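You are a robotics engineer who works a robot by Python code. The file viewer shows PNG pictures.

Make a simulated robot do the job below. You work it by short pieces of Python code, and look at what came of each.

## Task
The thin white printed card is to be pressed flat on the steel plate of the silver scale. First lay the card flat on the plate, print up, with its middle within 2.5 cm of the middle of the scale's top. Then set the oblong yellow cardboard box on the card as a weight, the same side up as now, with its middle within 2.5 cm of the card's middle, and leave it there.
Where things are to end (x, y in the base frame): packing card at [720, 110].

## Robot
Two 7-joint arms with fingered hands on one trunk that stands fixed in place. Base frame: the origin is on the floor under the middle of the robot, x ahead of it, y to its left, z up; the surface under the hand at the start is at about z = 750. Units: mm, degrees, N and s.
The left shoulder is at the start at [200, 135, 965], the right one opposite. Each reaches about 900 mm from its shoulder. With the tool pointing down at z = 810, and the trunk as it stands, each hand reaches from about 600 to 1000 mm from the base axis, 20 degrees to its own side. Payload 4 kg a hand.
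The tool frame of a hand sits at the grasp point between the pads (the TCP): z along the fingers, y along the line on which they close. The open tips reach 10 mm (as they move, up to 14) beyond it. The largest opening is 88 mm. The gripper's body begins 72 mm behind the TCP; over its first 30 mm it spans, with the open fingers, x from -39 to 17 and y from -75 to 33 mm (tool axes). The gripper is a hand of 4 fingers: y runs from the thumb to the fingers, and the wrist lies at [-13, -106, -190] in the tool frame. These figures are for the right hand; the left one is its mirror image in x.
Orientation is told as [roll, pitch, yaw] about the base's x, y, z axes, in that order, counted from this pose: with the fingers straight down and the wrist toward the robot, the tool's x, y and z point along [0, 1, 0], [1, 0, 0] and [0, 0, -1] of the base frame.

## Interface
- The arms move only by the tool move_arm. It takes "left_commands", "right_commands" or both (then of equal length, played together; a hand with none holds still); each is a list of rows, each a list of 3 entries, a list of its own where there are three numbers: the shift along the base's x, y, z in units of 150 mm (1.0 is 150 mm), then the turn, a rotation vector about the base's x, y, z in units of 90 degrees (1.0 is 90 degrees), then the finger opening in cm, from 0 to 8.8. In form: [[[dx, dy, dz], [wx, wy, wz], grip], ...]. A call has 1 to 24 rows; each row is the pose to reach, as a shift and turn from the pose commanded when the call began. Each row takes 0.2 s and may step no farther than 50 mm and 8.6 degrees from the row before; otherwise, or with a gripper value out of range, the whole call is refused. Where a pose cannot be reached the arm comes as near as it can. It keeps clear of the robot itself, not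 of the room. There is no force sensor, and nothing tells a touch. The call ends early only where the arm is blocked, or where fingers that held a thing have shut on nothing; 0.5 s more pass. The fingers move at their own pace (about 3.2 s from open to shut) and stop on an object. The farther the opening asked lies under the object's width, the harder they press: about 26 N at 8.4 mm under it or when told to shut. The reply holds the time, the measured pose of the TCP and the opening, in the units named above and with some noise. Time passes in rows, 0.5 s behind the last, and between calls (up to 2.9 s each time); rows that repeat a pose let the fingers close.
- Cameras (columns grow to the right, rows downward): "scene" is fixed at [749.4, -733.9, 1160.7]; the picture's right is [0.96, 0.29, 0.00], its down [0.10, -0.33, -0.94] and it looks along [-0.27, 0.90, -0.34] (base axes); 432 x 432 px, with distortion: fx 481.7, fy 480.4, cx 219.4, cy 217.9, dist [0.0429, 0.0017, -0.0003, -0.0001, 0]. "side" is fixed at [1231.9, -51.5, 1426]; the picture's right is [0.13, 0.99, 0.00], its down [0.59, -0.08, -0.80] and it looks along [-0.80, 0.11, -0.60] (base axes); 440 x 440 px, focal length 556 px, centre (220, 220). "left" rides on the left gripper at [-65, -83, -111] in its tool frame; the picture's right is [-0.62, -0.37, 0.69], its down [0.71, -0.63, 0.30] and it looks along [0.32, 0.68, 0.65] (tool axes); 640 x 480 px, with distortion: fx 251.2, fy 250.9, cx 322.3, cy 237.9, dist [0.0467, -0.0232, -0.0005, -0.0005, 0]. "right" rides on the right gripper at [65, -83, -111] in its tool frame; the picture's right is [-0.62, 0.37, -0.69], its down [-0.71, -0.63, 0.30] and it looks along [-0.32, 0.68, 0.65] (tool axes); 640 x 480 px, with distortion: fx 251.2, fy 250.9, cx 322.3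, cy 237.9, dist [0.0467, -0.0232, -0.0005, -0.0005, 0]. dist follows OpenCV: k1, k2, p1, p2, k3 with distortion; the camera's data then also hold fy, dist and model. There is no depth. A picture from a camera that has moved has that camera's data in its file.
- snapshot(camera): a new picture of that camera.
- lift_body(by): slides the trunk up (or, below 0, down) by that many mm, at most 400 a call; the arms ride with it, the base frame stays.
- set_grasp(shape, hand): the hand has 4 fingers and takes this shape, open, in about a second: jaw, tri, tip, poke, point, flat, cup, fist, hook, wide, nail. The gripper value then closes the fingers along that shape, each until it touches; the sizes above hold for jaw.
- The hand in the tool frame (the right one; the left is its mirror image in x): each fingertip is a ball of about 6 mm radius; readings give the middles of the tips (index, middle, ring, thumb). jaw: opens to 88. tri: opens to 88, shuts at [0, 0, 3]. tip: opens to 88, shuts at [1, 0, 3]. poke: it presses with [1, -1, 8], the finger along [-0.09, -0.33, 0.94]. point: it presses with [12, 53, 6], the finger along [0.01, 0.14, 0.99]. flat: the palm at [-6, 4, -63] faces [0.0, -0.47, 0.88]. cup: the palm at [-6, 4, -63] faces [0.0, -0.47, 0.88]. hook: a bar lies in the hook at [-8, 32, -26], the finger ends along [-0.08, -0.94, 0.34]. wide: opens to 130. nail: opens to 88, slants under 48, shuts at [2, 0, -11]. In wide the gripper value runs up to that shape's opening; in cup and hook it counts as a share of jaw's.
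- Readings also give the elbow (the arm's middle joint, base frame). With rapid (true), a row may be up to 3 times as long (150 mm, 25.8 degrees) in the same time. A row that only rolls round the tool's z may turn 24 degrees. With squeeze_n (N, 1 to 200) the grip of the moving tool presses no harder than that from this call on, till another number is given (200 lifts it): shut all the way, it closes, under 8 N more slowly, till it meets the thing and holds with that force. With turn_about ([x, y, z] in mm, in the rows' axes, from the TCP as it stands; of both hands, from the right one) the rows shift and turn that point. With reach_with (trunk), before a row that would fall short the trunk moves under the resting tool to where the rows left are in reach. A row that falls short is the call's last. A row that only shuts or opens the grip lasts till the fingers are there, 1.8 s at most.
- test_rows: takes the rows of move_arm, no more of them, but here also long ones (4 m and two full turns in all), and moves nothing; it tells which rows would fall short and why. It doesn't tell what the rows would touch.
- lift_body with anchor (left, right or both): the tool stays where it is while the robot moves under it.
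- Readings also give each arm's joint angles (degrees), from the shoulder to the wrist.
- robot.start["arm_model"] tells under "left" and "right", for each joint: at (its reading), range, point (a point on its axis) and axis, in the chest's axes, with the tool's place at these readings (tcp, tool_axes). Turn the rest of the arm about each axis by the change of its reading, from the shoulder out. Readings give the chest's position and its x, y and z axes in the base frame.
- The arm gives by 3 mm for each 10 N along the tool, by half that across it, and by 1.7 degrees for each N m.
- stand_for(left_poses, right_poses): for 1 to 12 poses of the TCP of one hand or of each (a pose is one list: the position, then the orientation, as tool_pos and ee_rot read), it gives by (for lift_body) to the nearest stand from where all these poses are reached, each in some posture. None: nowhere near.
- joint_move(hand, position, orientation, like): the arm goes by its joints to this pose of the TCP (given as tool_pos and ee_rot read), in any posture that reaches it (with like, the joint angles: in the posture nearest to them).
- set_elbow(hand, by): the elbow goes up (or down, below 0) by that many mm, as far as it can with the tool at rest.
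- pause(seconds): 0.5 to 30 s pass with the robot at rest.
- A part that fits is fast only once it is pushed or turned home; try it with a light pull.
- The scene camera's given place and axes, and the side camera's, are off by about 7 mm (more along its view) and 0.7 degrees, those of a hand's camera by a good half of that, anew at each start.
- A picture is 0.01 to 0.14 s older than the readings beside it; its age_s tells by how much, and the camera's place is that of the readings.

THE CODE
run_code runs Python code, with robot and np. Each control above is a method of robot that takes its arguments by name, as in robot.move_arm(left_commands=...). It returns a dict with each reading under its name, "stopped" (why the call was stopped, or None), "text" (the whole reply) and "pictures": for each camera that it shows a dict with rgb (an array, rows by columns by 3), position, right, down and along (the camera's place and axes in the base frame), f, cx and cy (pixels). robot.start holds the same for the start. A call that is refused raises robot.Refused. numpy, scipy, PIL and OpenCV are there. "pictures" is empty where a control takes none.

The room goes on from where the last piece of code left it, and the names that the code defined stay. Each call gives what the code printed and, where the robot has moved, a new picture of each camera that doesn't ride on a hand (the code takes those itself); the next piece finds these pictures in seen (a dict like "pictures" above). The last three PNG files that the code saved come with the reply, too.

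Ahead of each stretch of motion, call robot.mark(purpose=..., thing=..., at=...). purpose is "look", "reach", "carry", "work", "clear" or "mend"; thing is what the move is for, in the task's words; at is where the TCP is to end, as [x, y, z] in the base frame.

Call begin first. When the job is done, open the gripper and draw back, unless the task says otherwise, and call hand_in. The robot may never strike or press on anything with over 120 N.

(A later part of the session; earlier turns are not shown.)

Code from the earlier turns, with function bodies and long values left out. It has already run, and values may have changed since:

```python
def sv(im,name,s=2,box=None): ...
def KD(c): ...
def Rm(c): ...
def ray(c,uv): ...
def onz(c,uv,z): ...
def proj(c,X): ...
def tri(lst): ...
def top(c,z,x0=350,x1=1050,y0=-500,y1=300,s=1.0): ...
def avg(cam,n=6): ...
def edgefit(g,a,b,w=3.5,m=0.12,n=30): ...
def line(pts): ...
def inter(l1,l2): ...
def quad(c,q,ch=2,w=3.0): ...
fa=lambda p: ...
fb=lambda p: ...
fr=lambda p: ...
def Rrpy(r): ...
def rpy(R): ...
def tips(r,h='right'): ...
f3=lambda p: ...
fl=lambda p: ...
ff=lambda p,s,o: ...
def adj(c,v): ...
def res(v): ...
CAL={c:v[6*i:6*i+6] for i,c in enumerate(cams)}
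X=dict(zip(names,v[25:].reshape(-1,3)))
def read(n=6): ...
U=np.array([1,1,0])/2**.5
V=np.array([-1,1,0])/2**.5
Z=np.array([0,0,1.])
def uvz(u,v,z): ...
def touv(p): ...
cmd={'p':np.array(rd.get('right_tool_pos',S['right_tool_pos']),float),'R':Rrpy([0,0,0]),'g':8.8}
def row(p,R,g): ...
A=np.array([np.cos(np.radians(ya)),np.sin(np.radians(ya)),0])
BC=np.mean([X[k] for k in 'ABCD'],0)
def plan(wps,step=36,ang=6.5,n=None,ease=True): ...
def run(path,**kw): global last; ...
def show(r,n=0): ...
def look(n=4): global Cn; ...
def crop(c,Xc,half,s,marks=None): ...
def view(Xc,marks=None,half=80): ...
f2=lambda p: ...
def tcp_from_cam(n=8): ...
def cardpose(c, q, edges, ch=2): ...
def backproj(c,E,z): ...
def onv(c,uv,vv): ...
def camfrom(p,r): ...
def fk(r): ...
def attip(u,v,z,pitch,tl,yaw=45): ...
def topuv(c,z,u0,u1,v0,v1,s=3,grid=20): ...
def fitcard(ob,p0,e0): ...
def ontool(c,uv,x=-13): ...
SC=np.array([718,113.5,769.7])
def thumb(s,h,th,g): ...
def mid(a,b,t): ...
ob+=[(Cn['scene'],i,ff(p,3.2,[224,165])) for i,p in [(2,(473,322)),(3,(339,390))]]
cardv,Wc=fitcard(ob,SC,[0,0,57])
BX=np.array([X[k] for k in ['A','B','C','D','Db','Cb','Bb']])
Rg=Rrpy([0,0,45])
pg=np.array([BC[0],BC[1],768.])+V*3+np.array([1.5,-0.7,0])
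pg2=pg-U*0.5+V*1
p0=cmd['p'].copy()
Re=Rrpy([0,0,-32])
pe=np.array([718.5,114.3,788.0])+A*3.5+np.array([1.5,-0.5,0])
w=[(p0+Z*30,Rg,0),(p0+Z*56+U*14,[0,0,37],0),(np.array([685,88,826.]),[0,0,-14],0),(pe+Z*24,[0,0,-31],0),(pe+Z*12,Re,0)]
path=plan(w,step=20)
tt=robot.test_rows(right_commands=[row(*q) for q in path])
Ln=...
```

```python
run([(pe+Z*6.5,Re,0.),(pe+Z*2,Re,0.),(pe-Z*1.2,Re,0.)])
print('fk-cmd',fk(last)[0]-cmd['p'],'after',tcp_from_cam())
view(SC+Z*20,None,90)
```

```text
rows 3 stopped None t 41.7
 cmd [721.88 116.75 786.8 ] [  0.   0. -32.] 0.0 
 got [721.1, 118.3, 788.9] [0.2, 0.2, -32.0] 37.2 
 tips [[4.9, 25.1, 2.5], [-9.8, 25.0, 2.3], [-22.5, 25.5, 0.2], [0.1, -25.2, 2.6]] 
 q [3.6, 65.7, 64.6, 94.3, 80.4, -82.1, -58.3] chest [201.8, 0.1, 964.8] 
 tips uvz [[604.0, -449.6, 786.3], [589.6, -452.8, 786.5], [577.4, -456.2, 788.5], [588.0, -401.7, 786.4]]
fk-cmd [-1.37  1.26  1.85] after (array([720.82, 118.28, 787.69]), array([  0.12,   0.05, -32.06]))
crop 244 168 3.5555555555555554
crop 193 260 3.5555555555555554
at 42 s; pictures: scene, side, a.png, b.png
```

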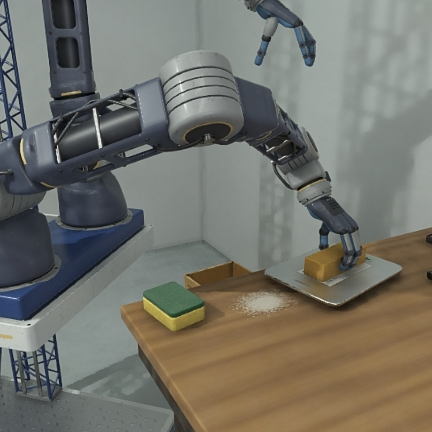

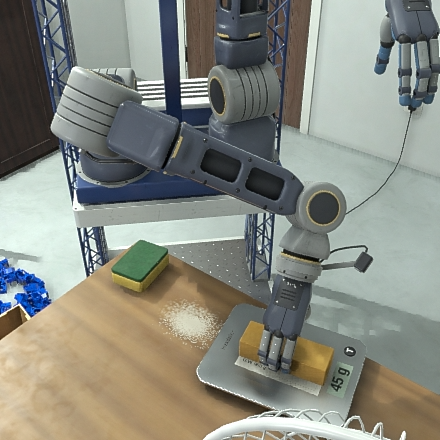

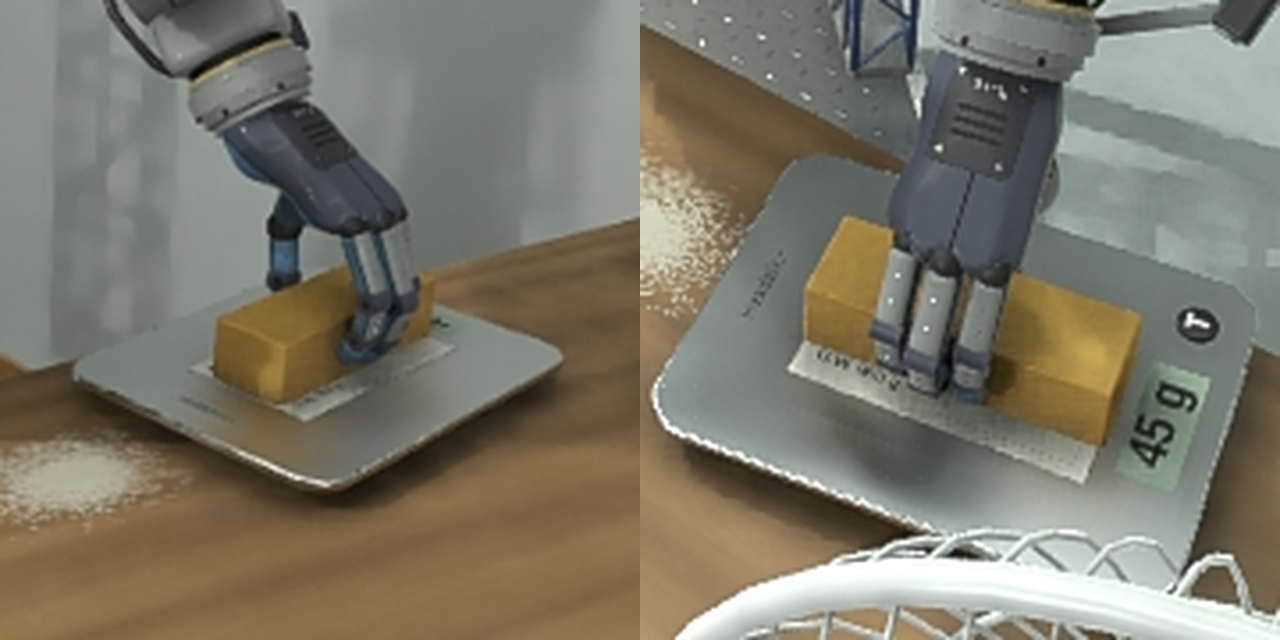

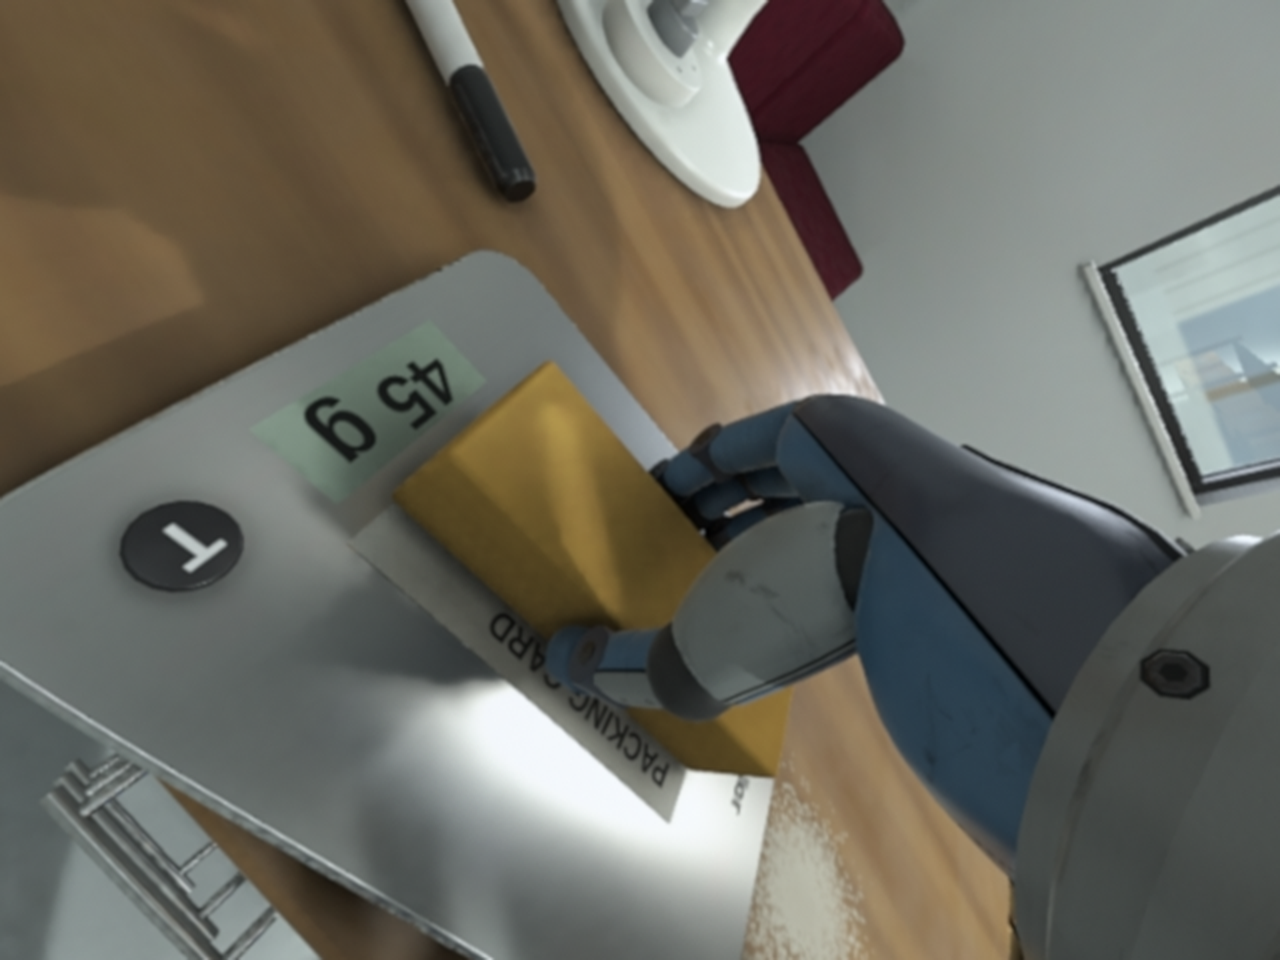

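```python
p0=cmd['p'].copy();pf=np.array([660,10,915.])
g0=cmd['g'];cmd['g']=6.6
path=[(p0,Re,6.6)]+plan([(p0+Z*45,Re,7.4),(p0+Z*90+np.array([-15,-25,0]),[0,0,-26],8.2),(pf,[0,0,-10],8.8)],step=30)
cmd['g']=g0
robot.mark(purpose='clear',thing='oblong yellow cardboard box',at=list(map(float,pf)))
run(path)
view(SC+Z*20,None,90)
Ln=adj(avg('left'),CAL['left'])
T=[top(c,z,600,840,-10,240,2.2) for z in (769.5,804.) for c in (Cn['side'],Cn['scene'],Ln)]
sv(np.vstack([np.hstack(T[:3]),np.hstack(T[3:])]),'c.png',1)
```

```text
rows 9 stopped None t 44.6
 cmd [660.  10. 915.] [  0.   0. -10.] 8.8 
 got [657.3, 10.4, 916.8] [0.1, 0.3, -10.0] 87.1 
 tips [[4.9, 49.2, 2.3], [-9.3, 49.8, 3.6], [-22.5, 49.6, -0.2], [0.0, -49.6, 1.4]] 
 q [37.1, 49.2, 87.6, 119.7, 86.8, -70.6, -81.1] chest [201.7, 0.0, 964.8] 
 tips uvz [[504.4, -494.9, 914.3], [493.1, -503.5, 912.9], [482.2, -511.0, 916.7], [443.7, -416.8, 915.7]]
crop 244 168 3.5555555555555554
crop 193 260 3.5555555555555554
at 45 s; pictures: scene, side, a.png, b.png, c.png
```

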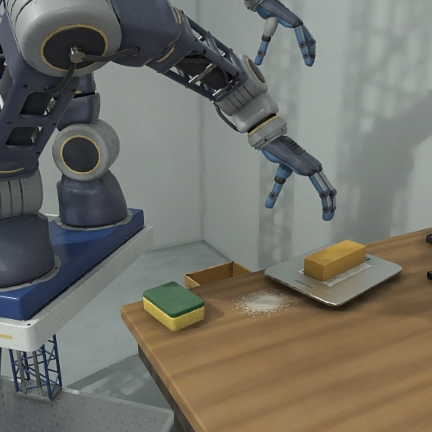

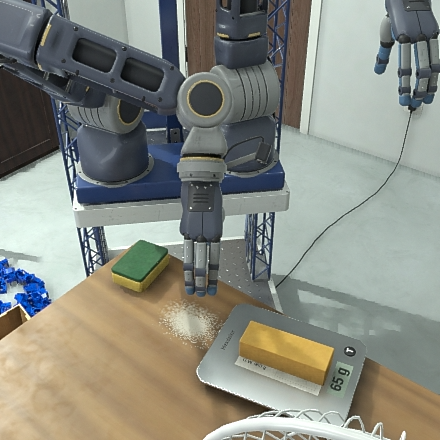

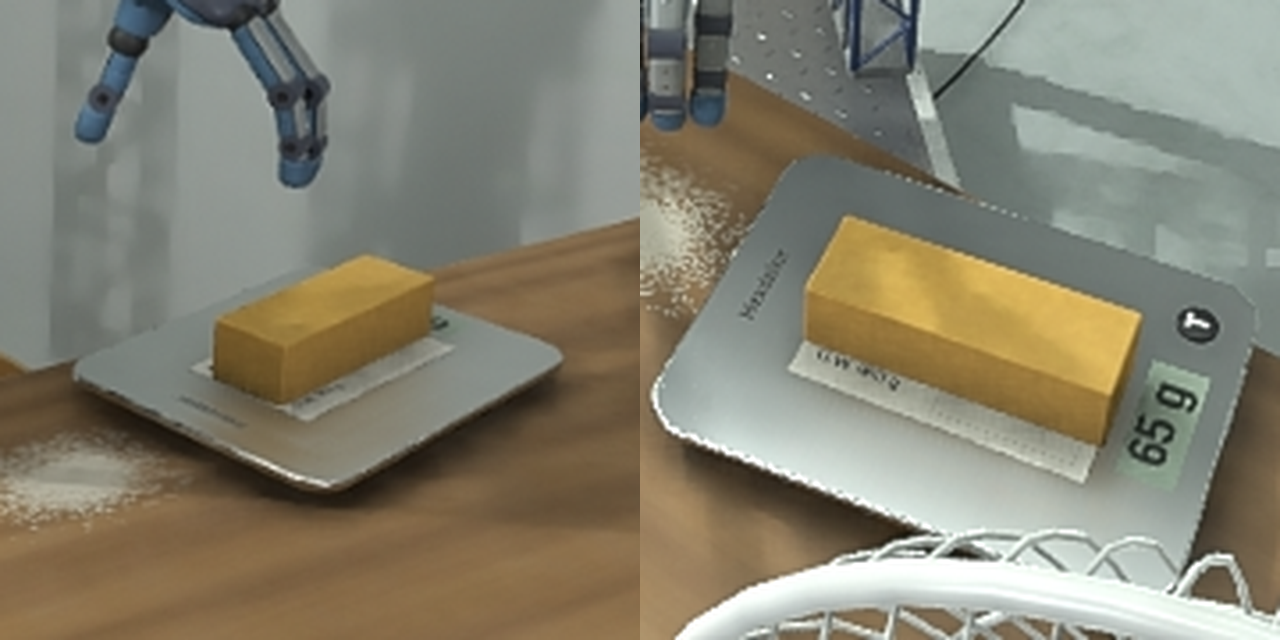

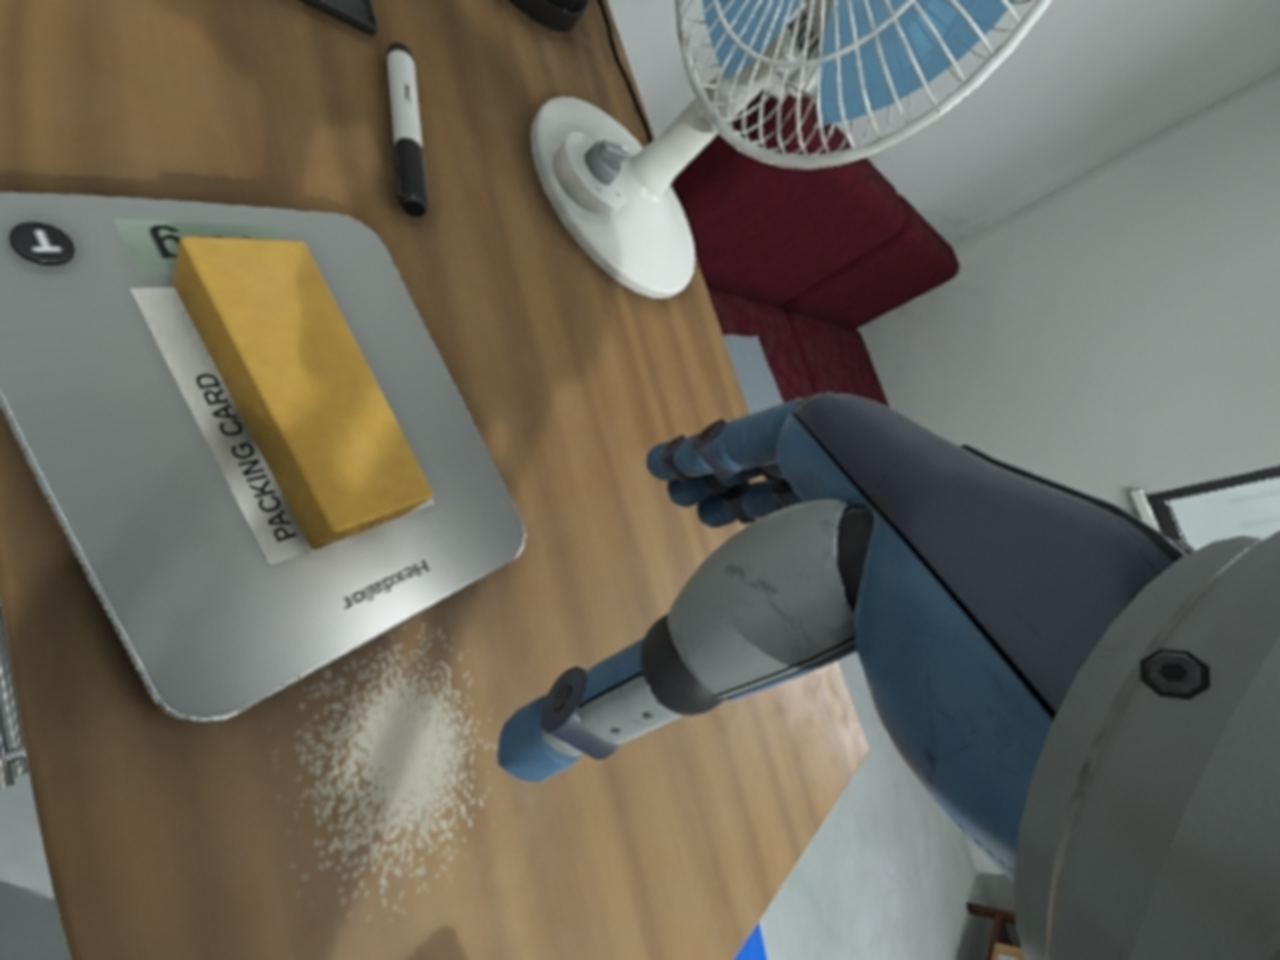

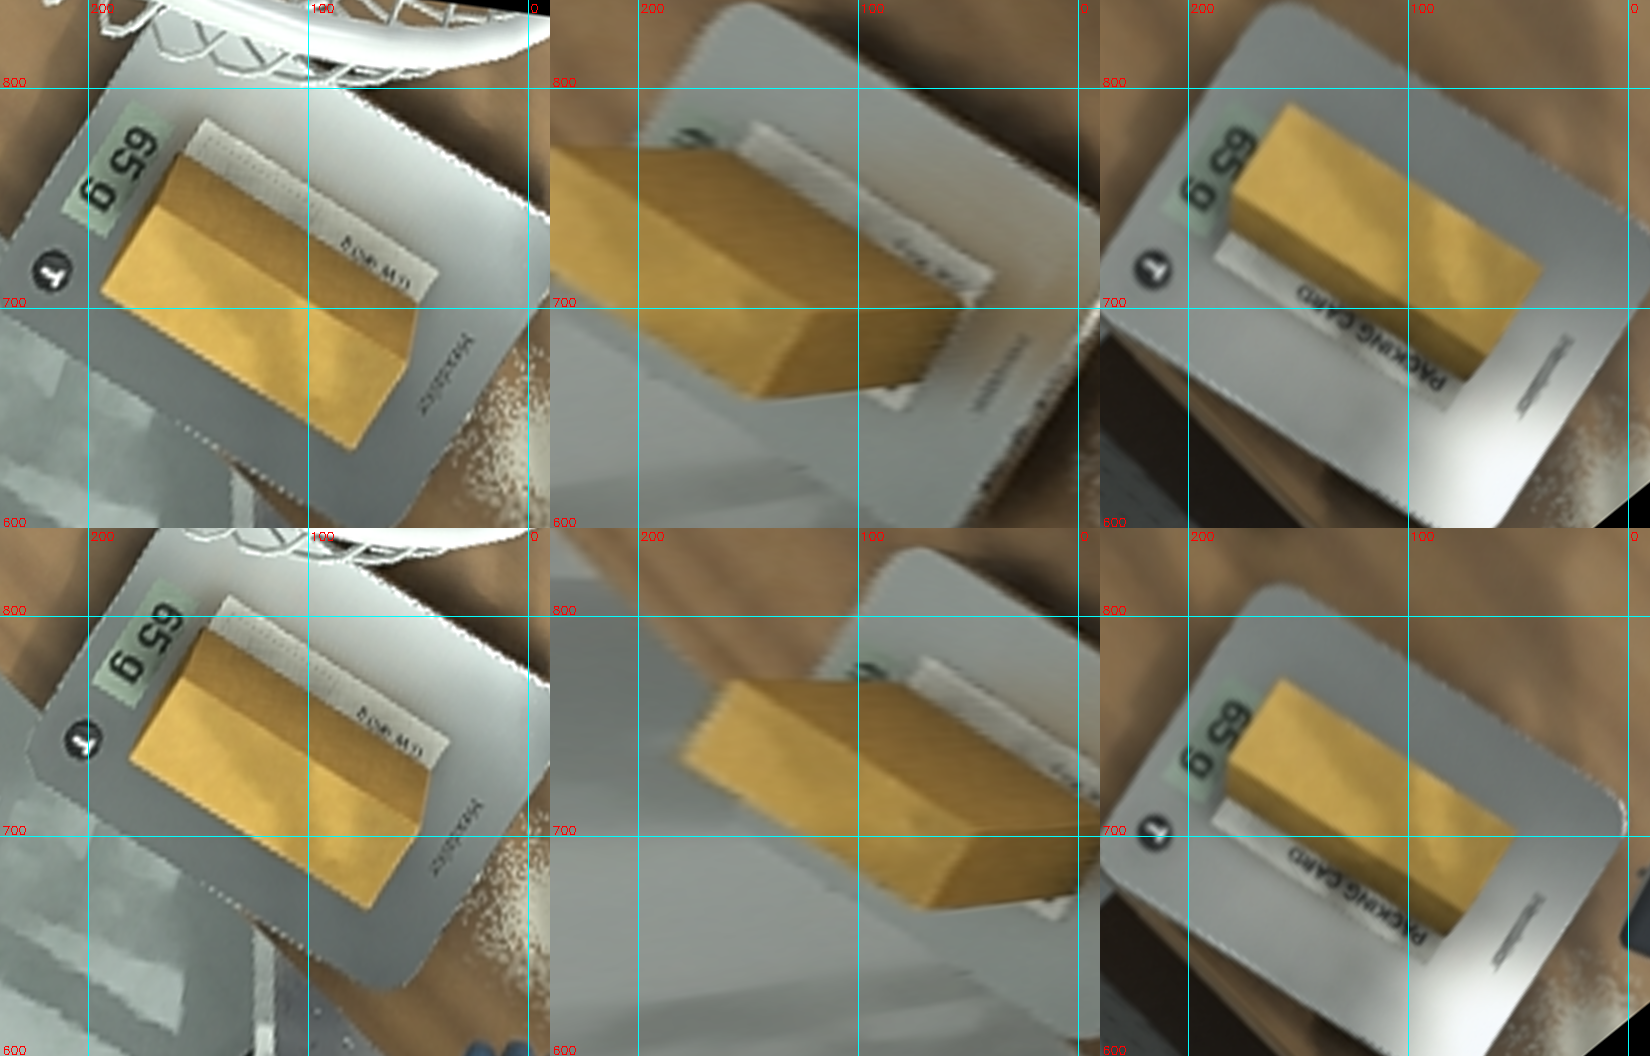

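Request:
hand_in()

```text
Handed in.
```

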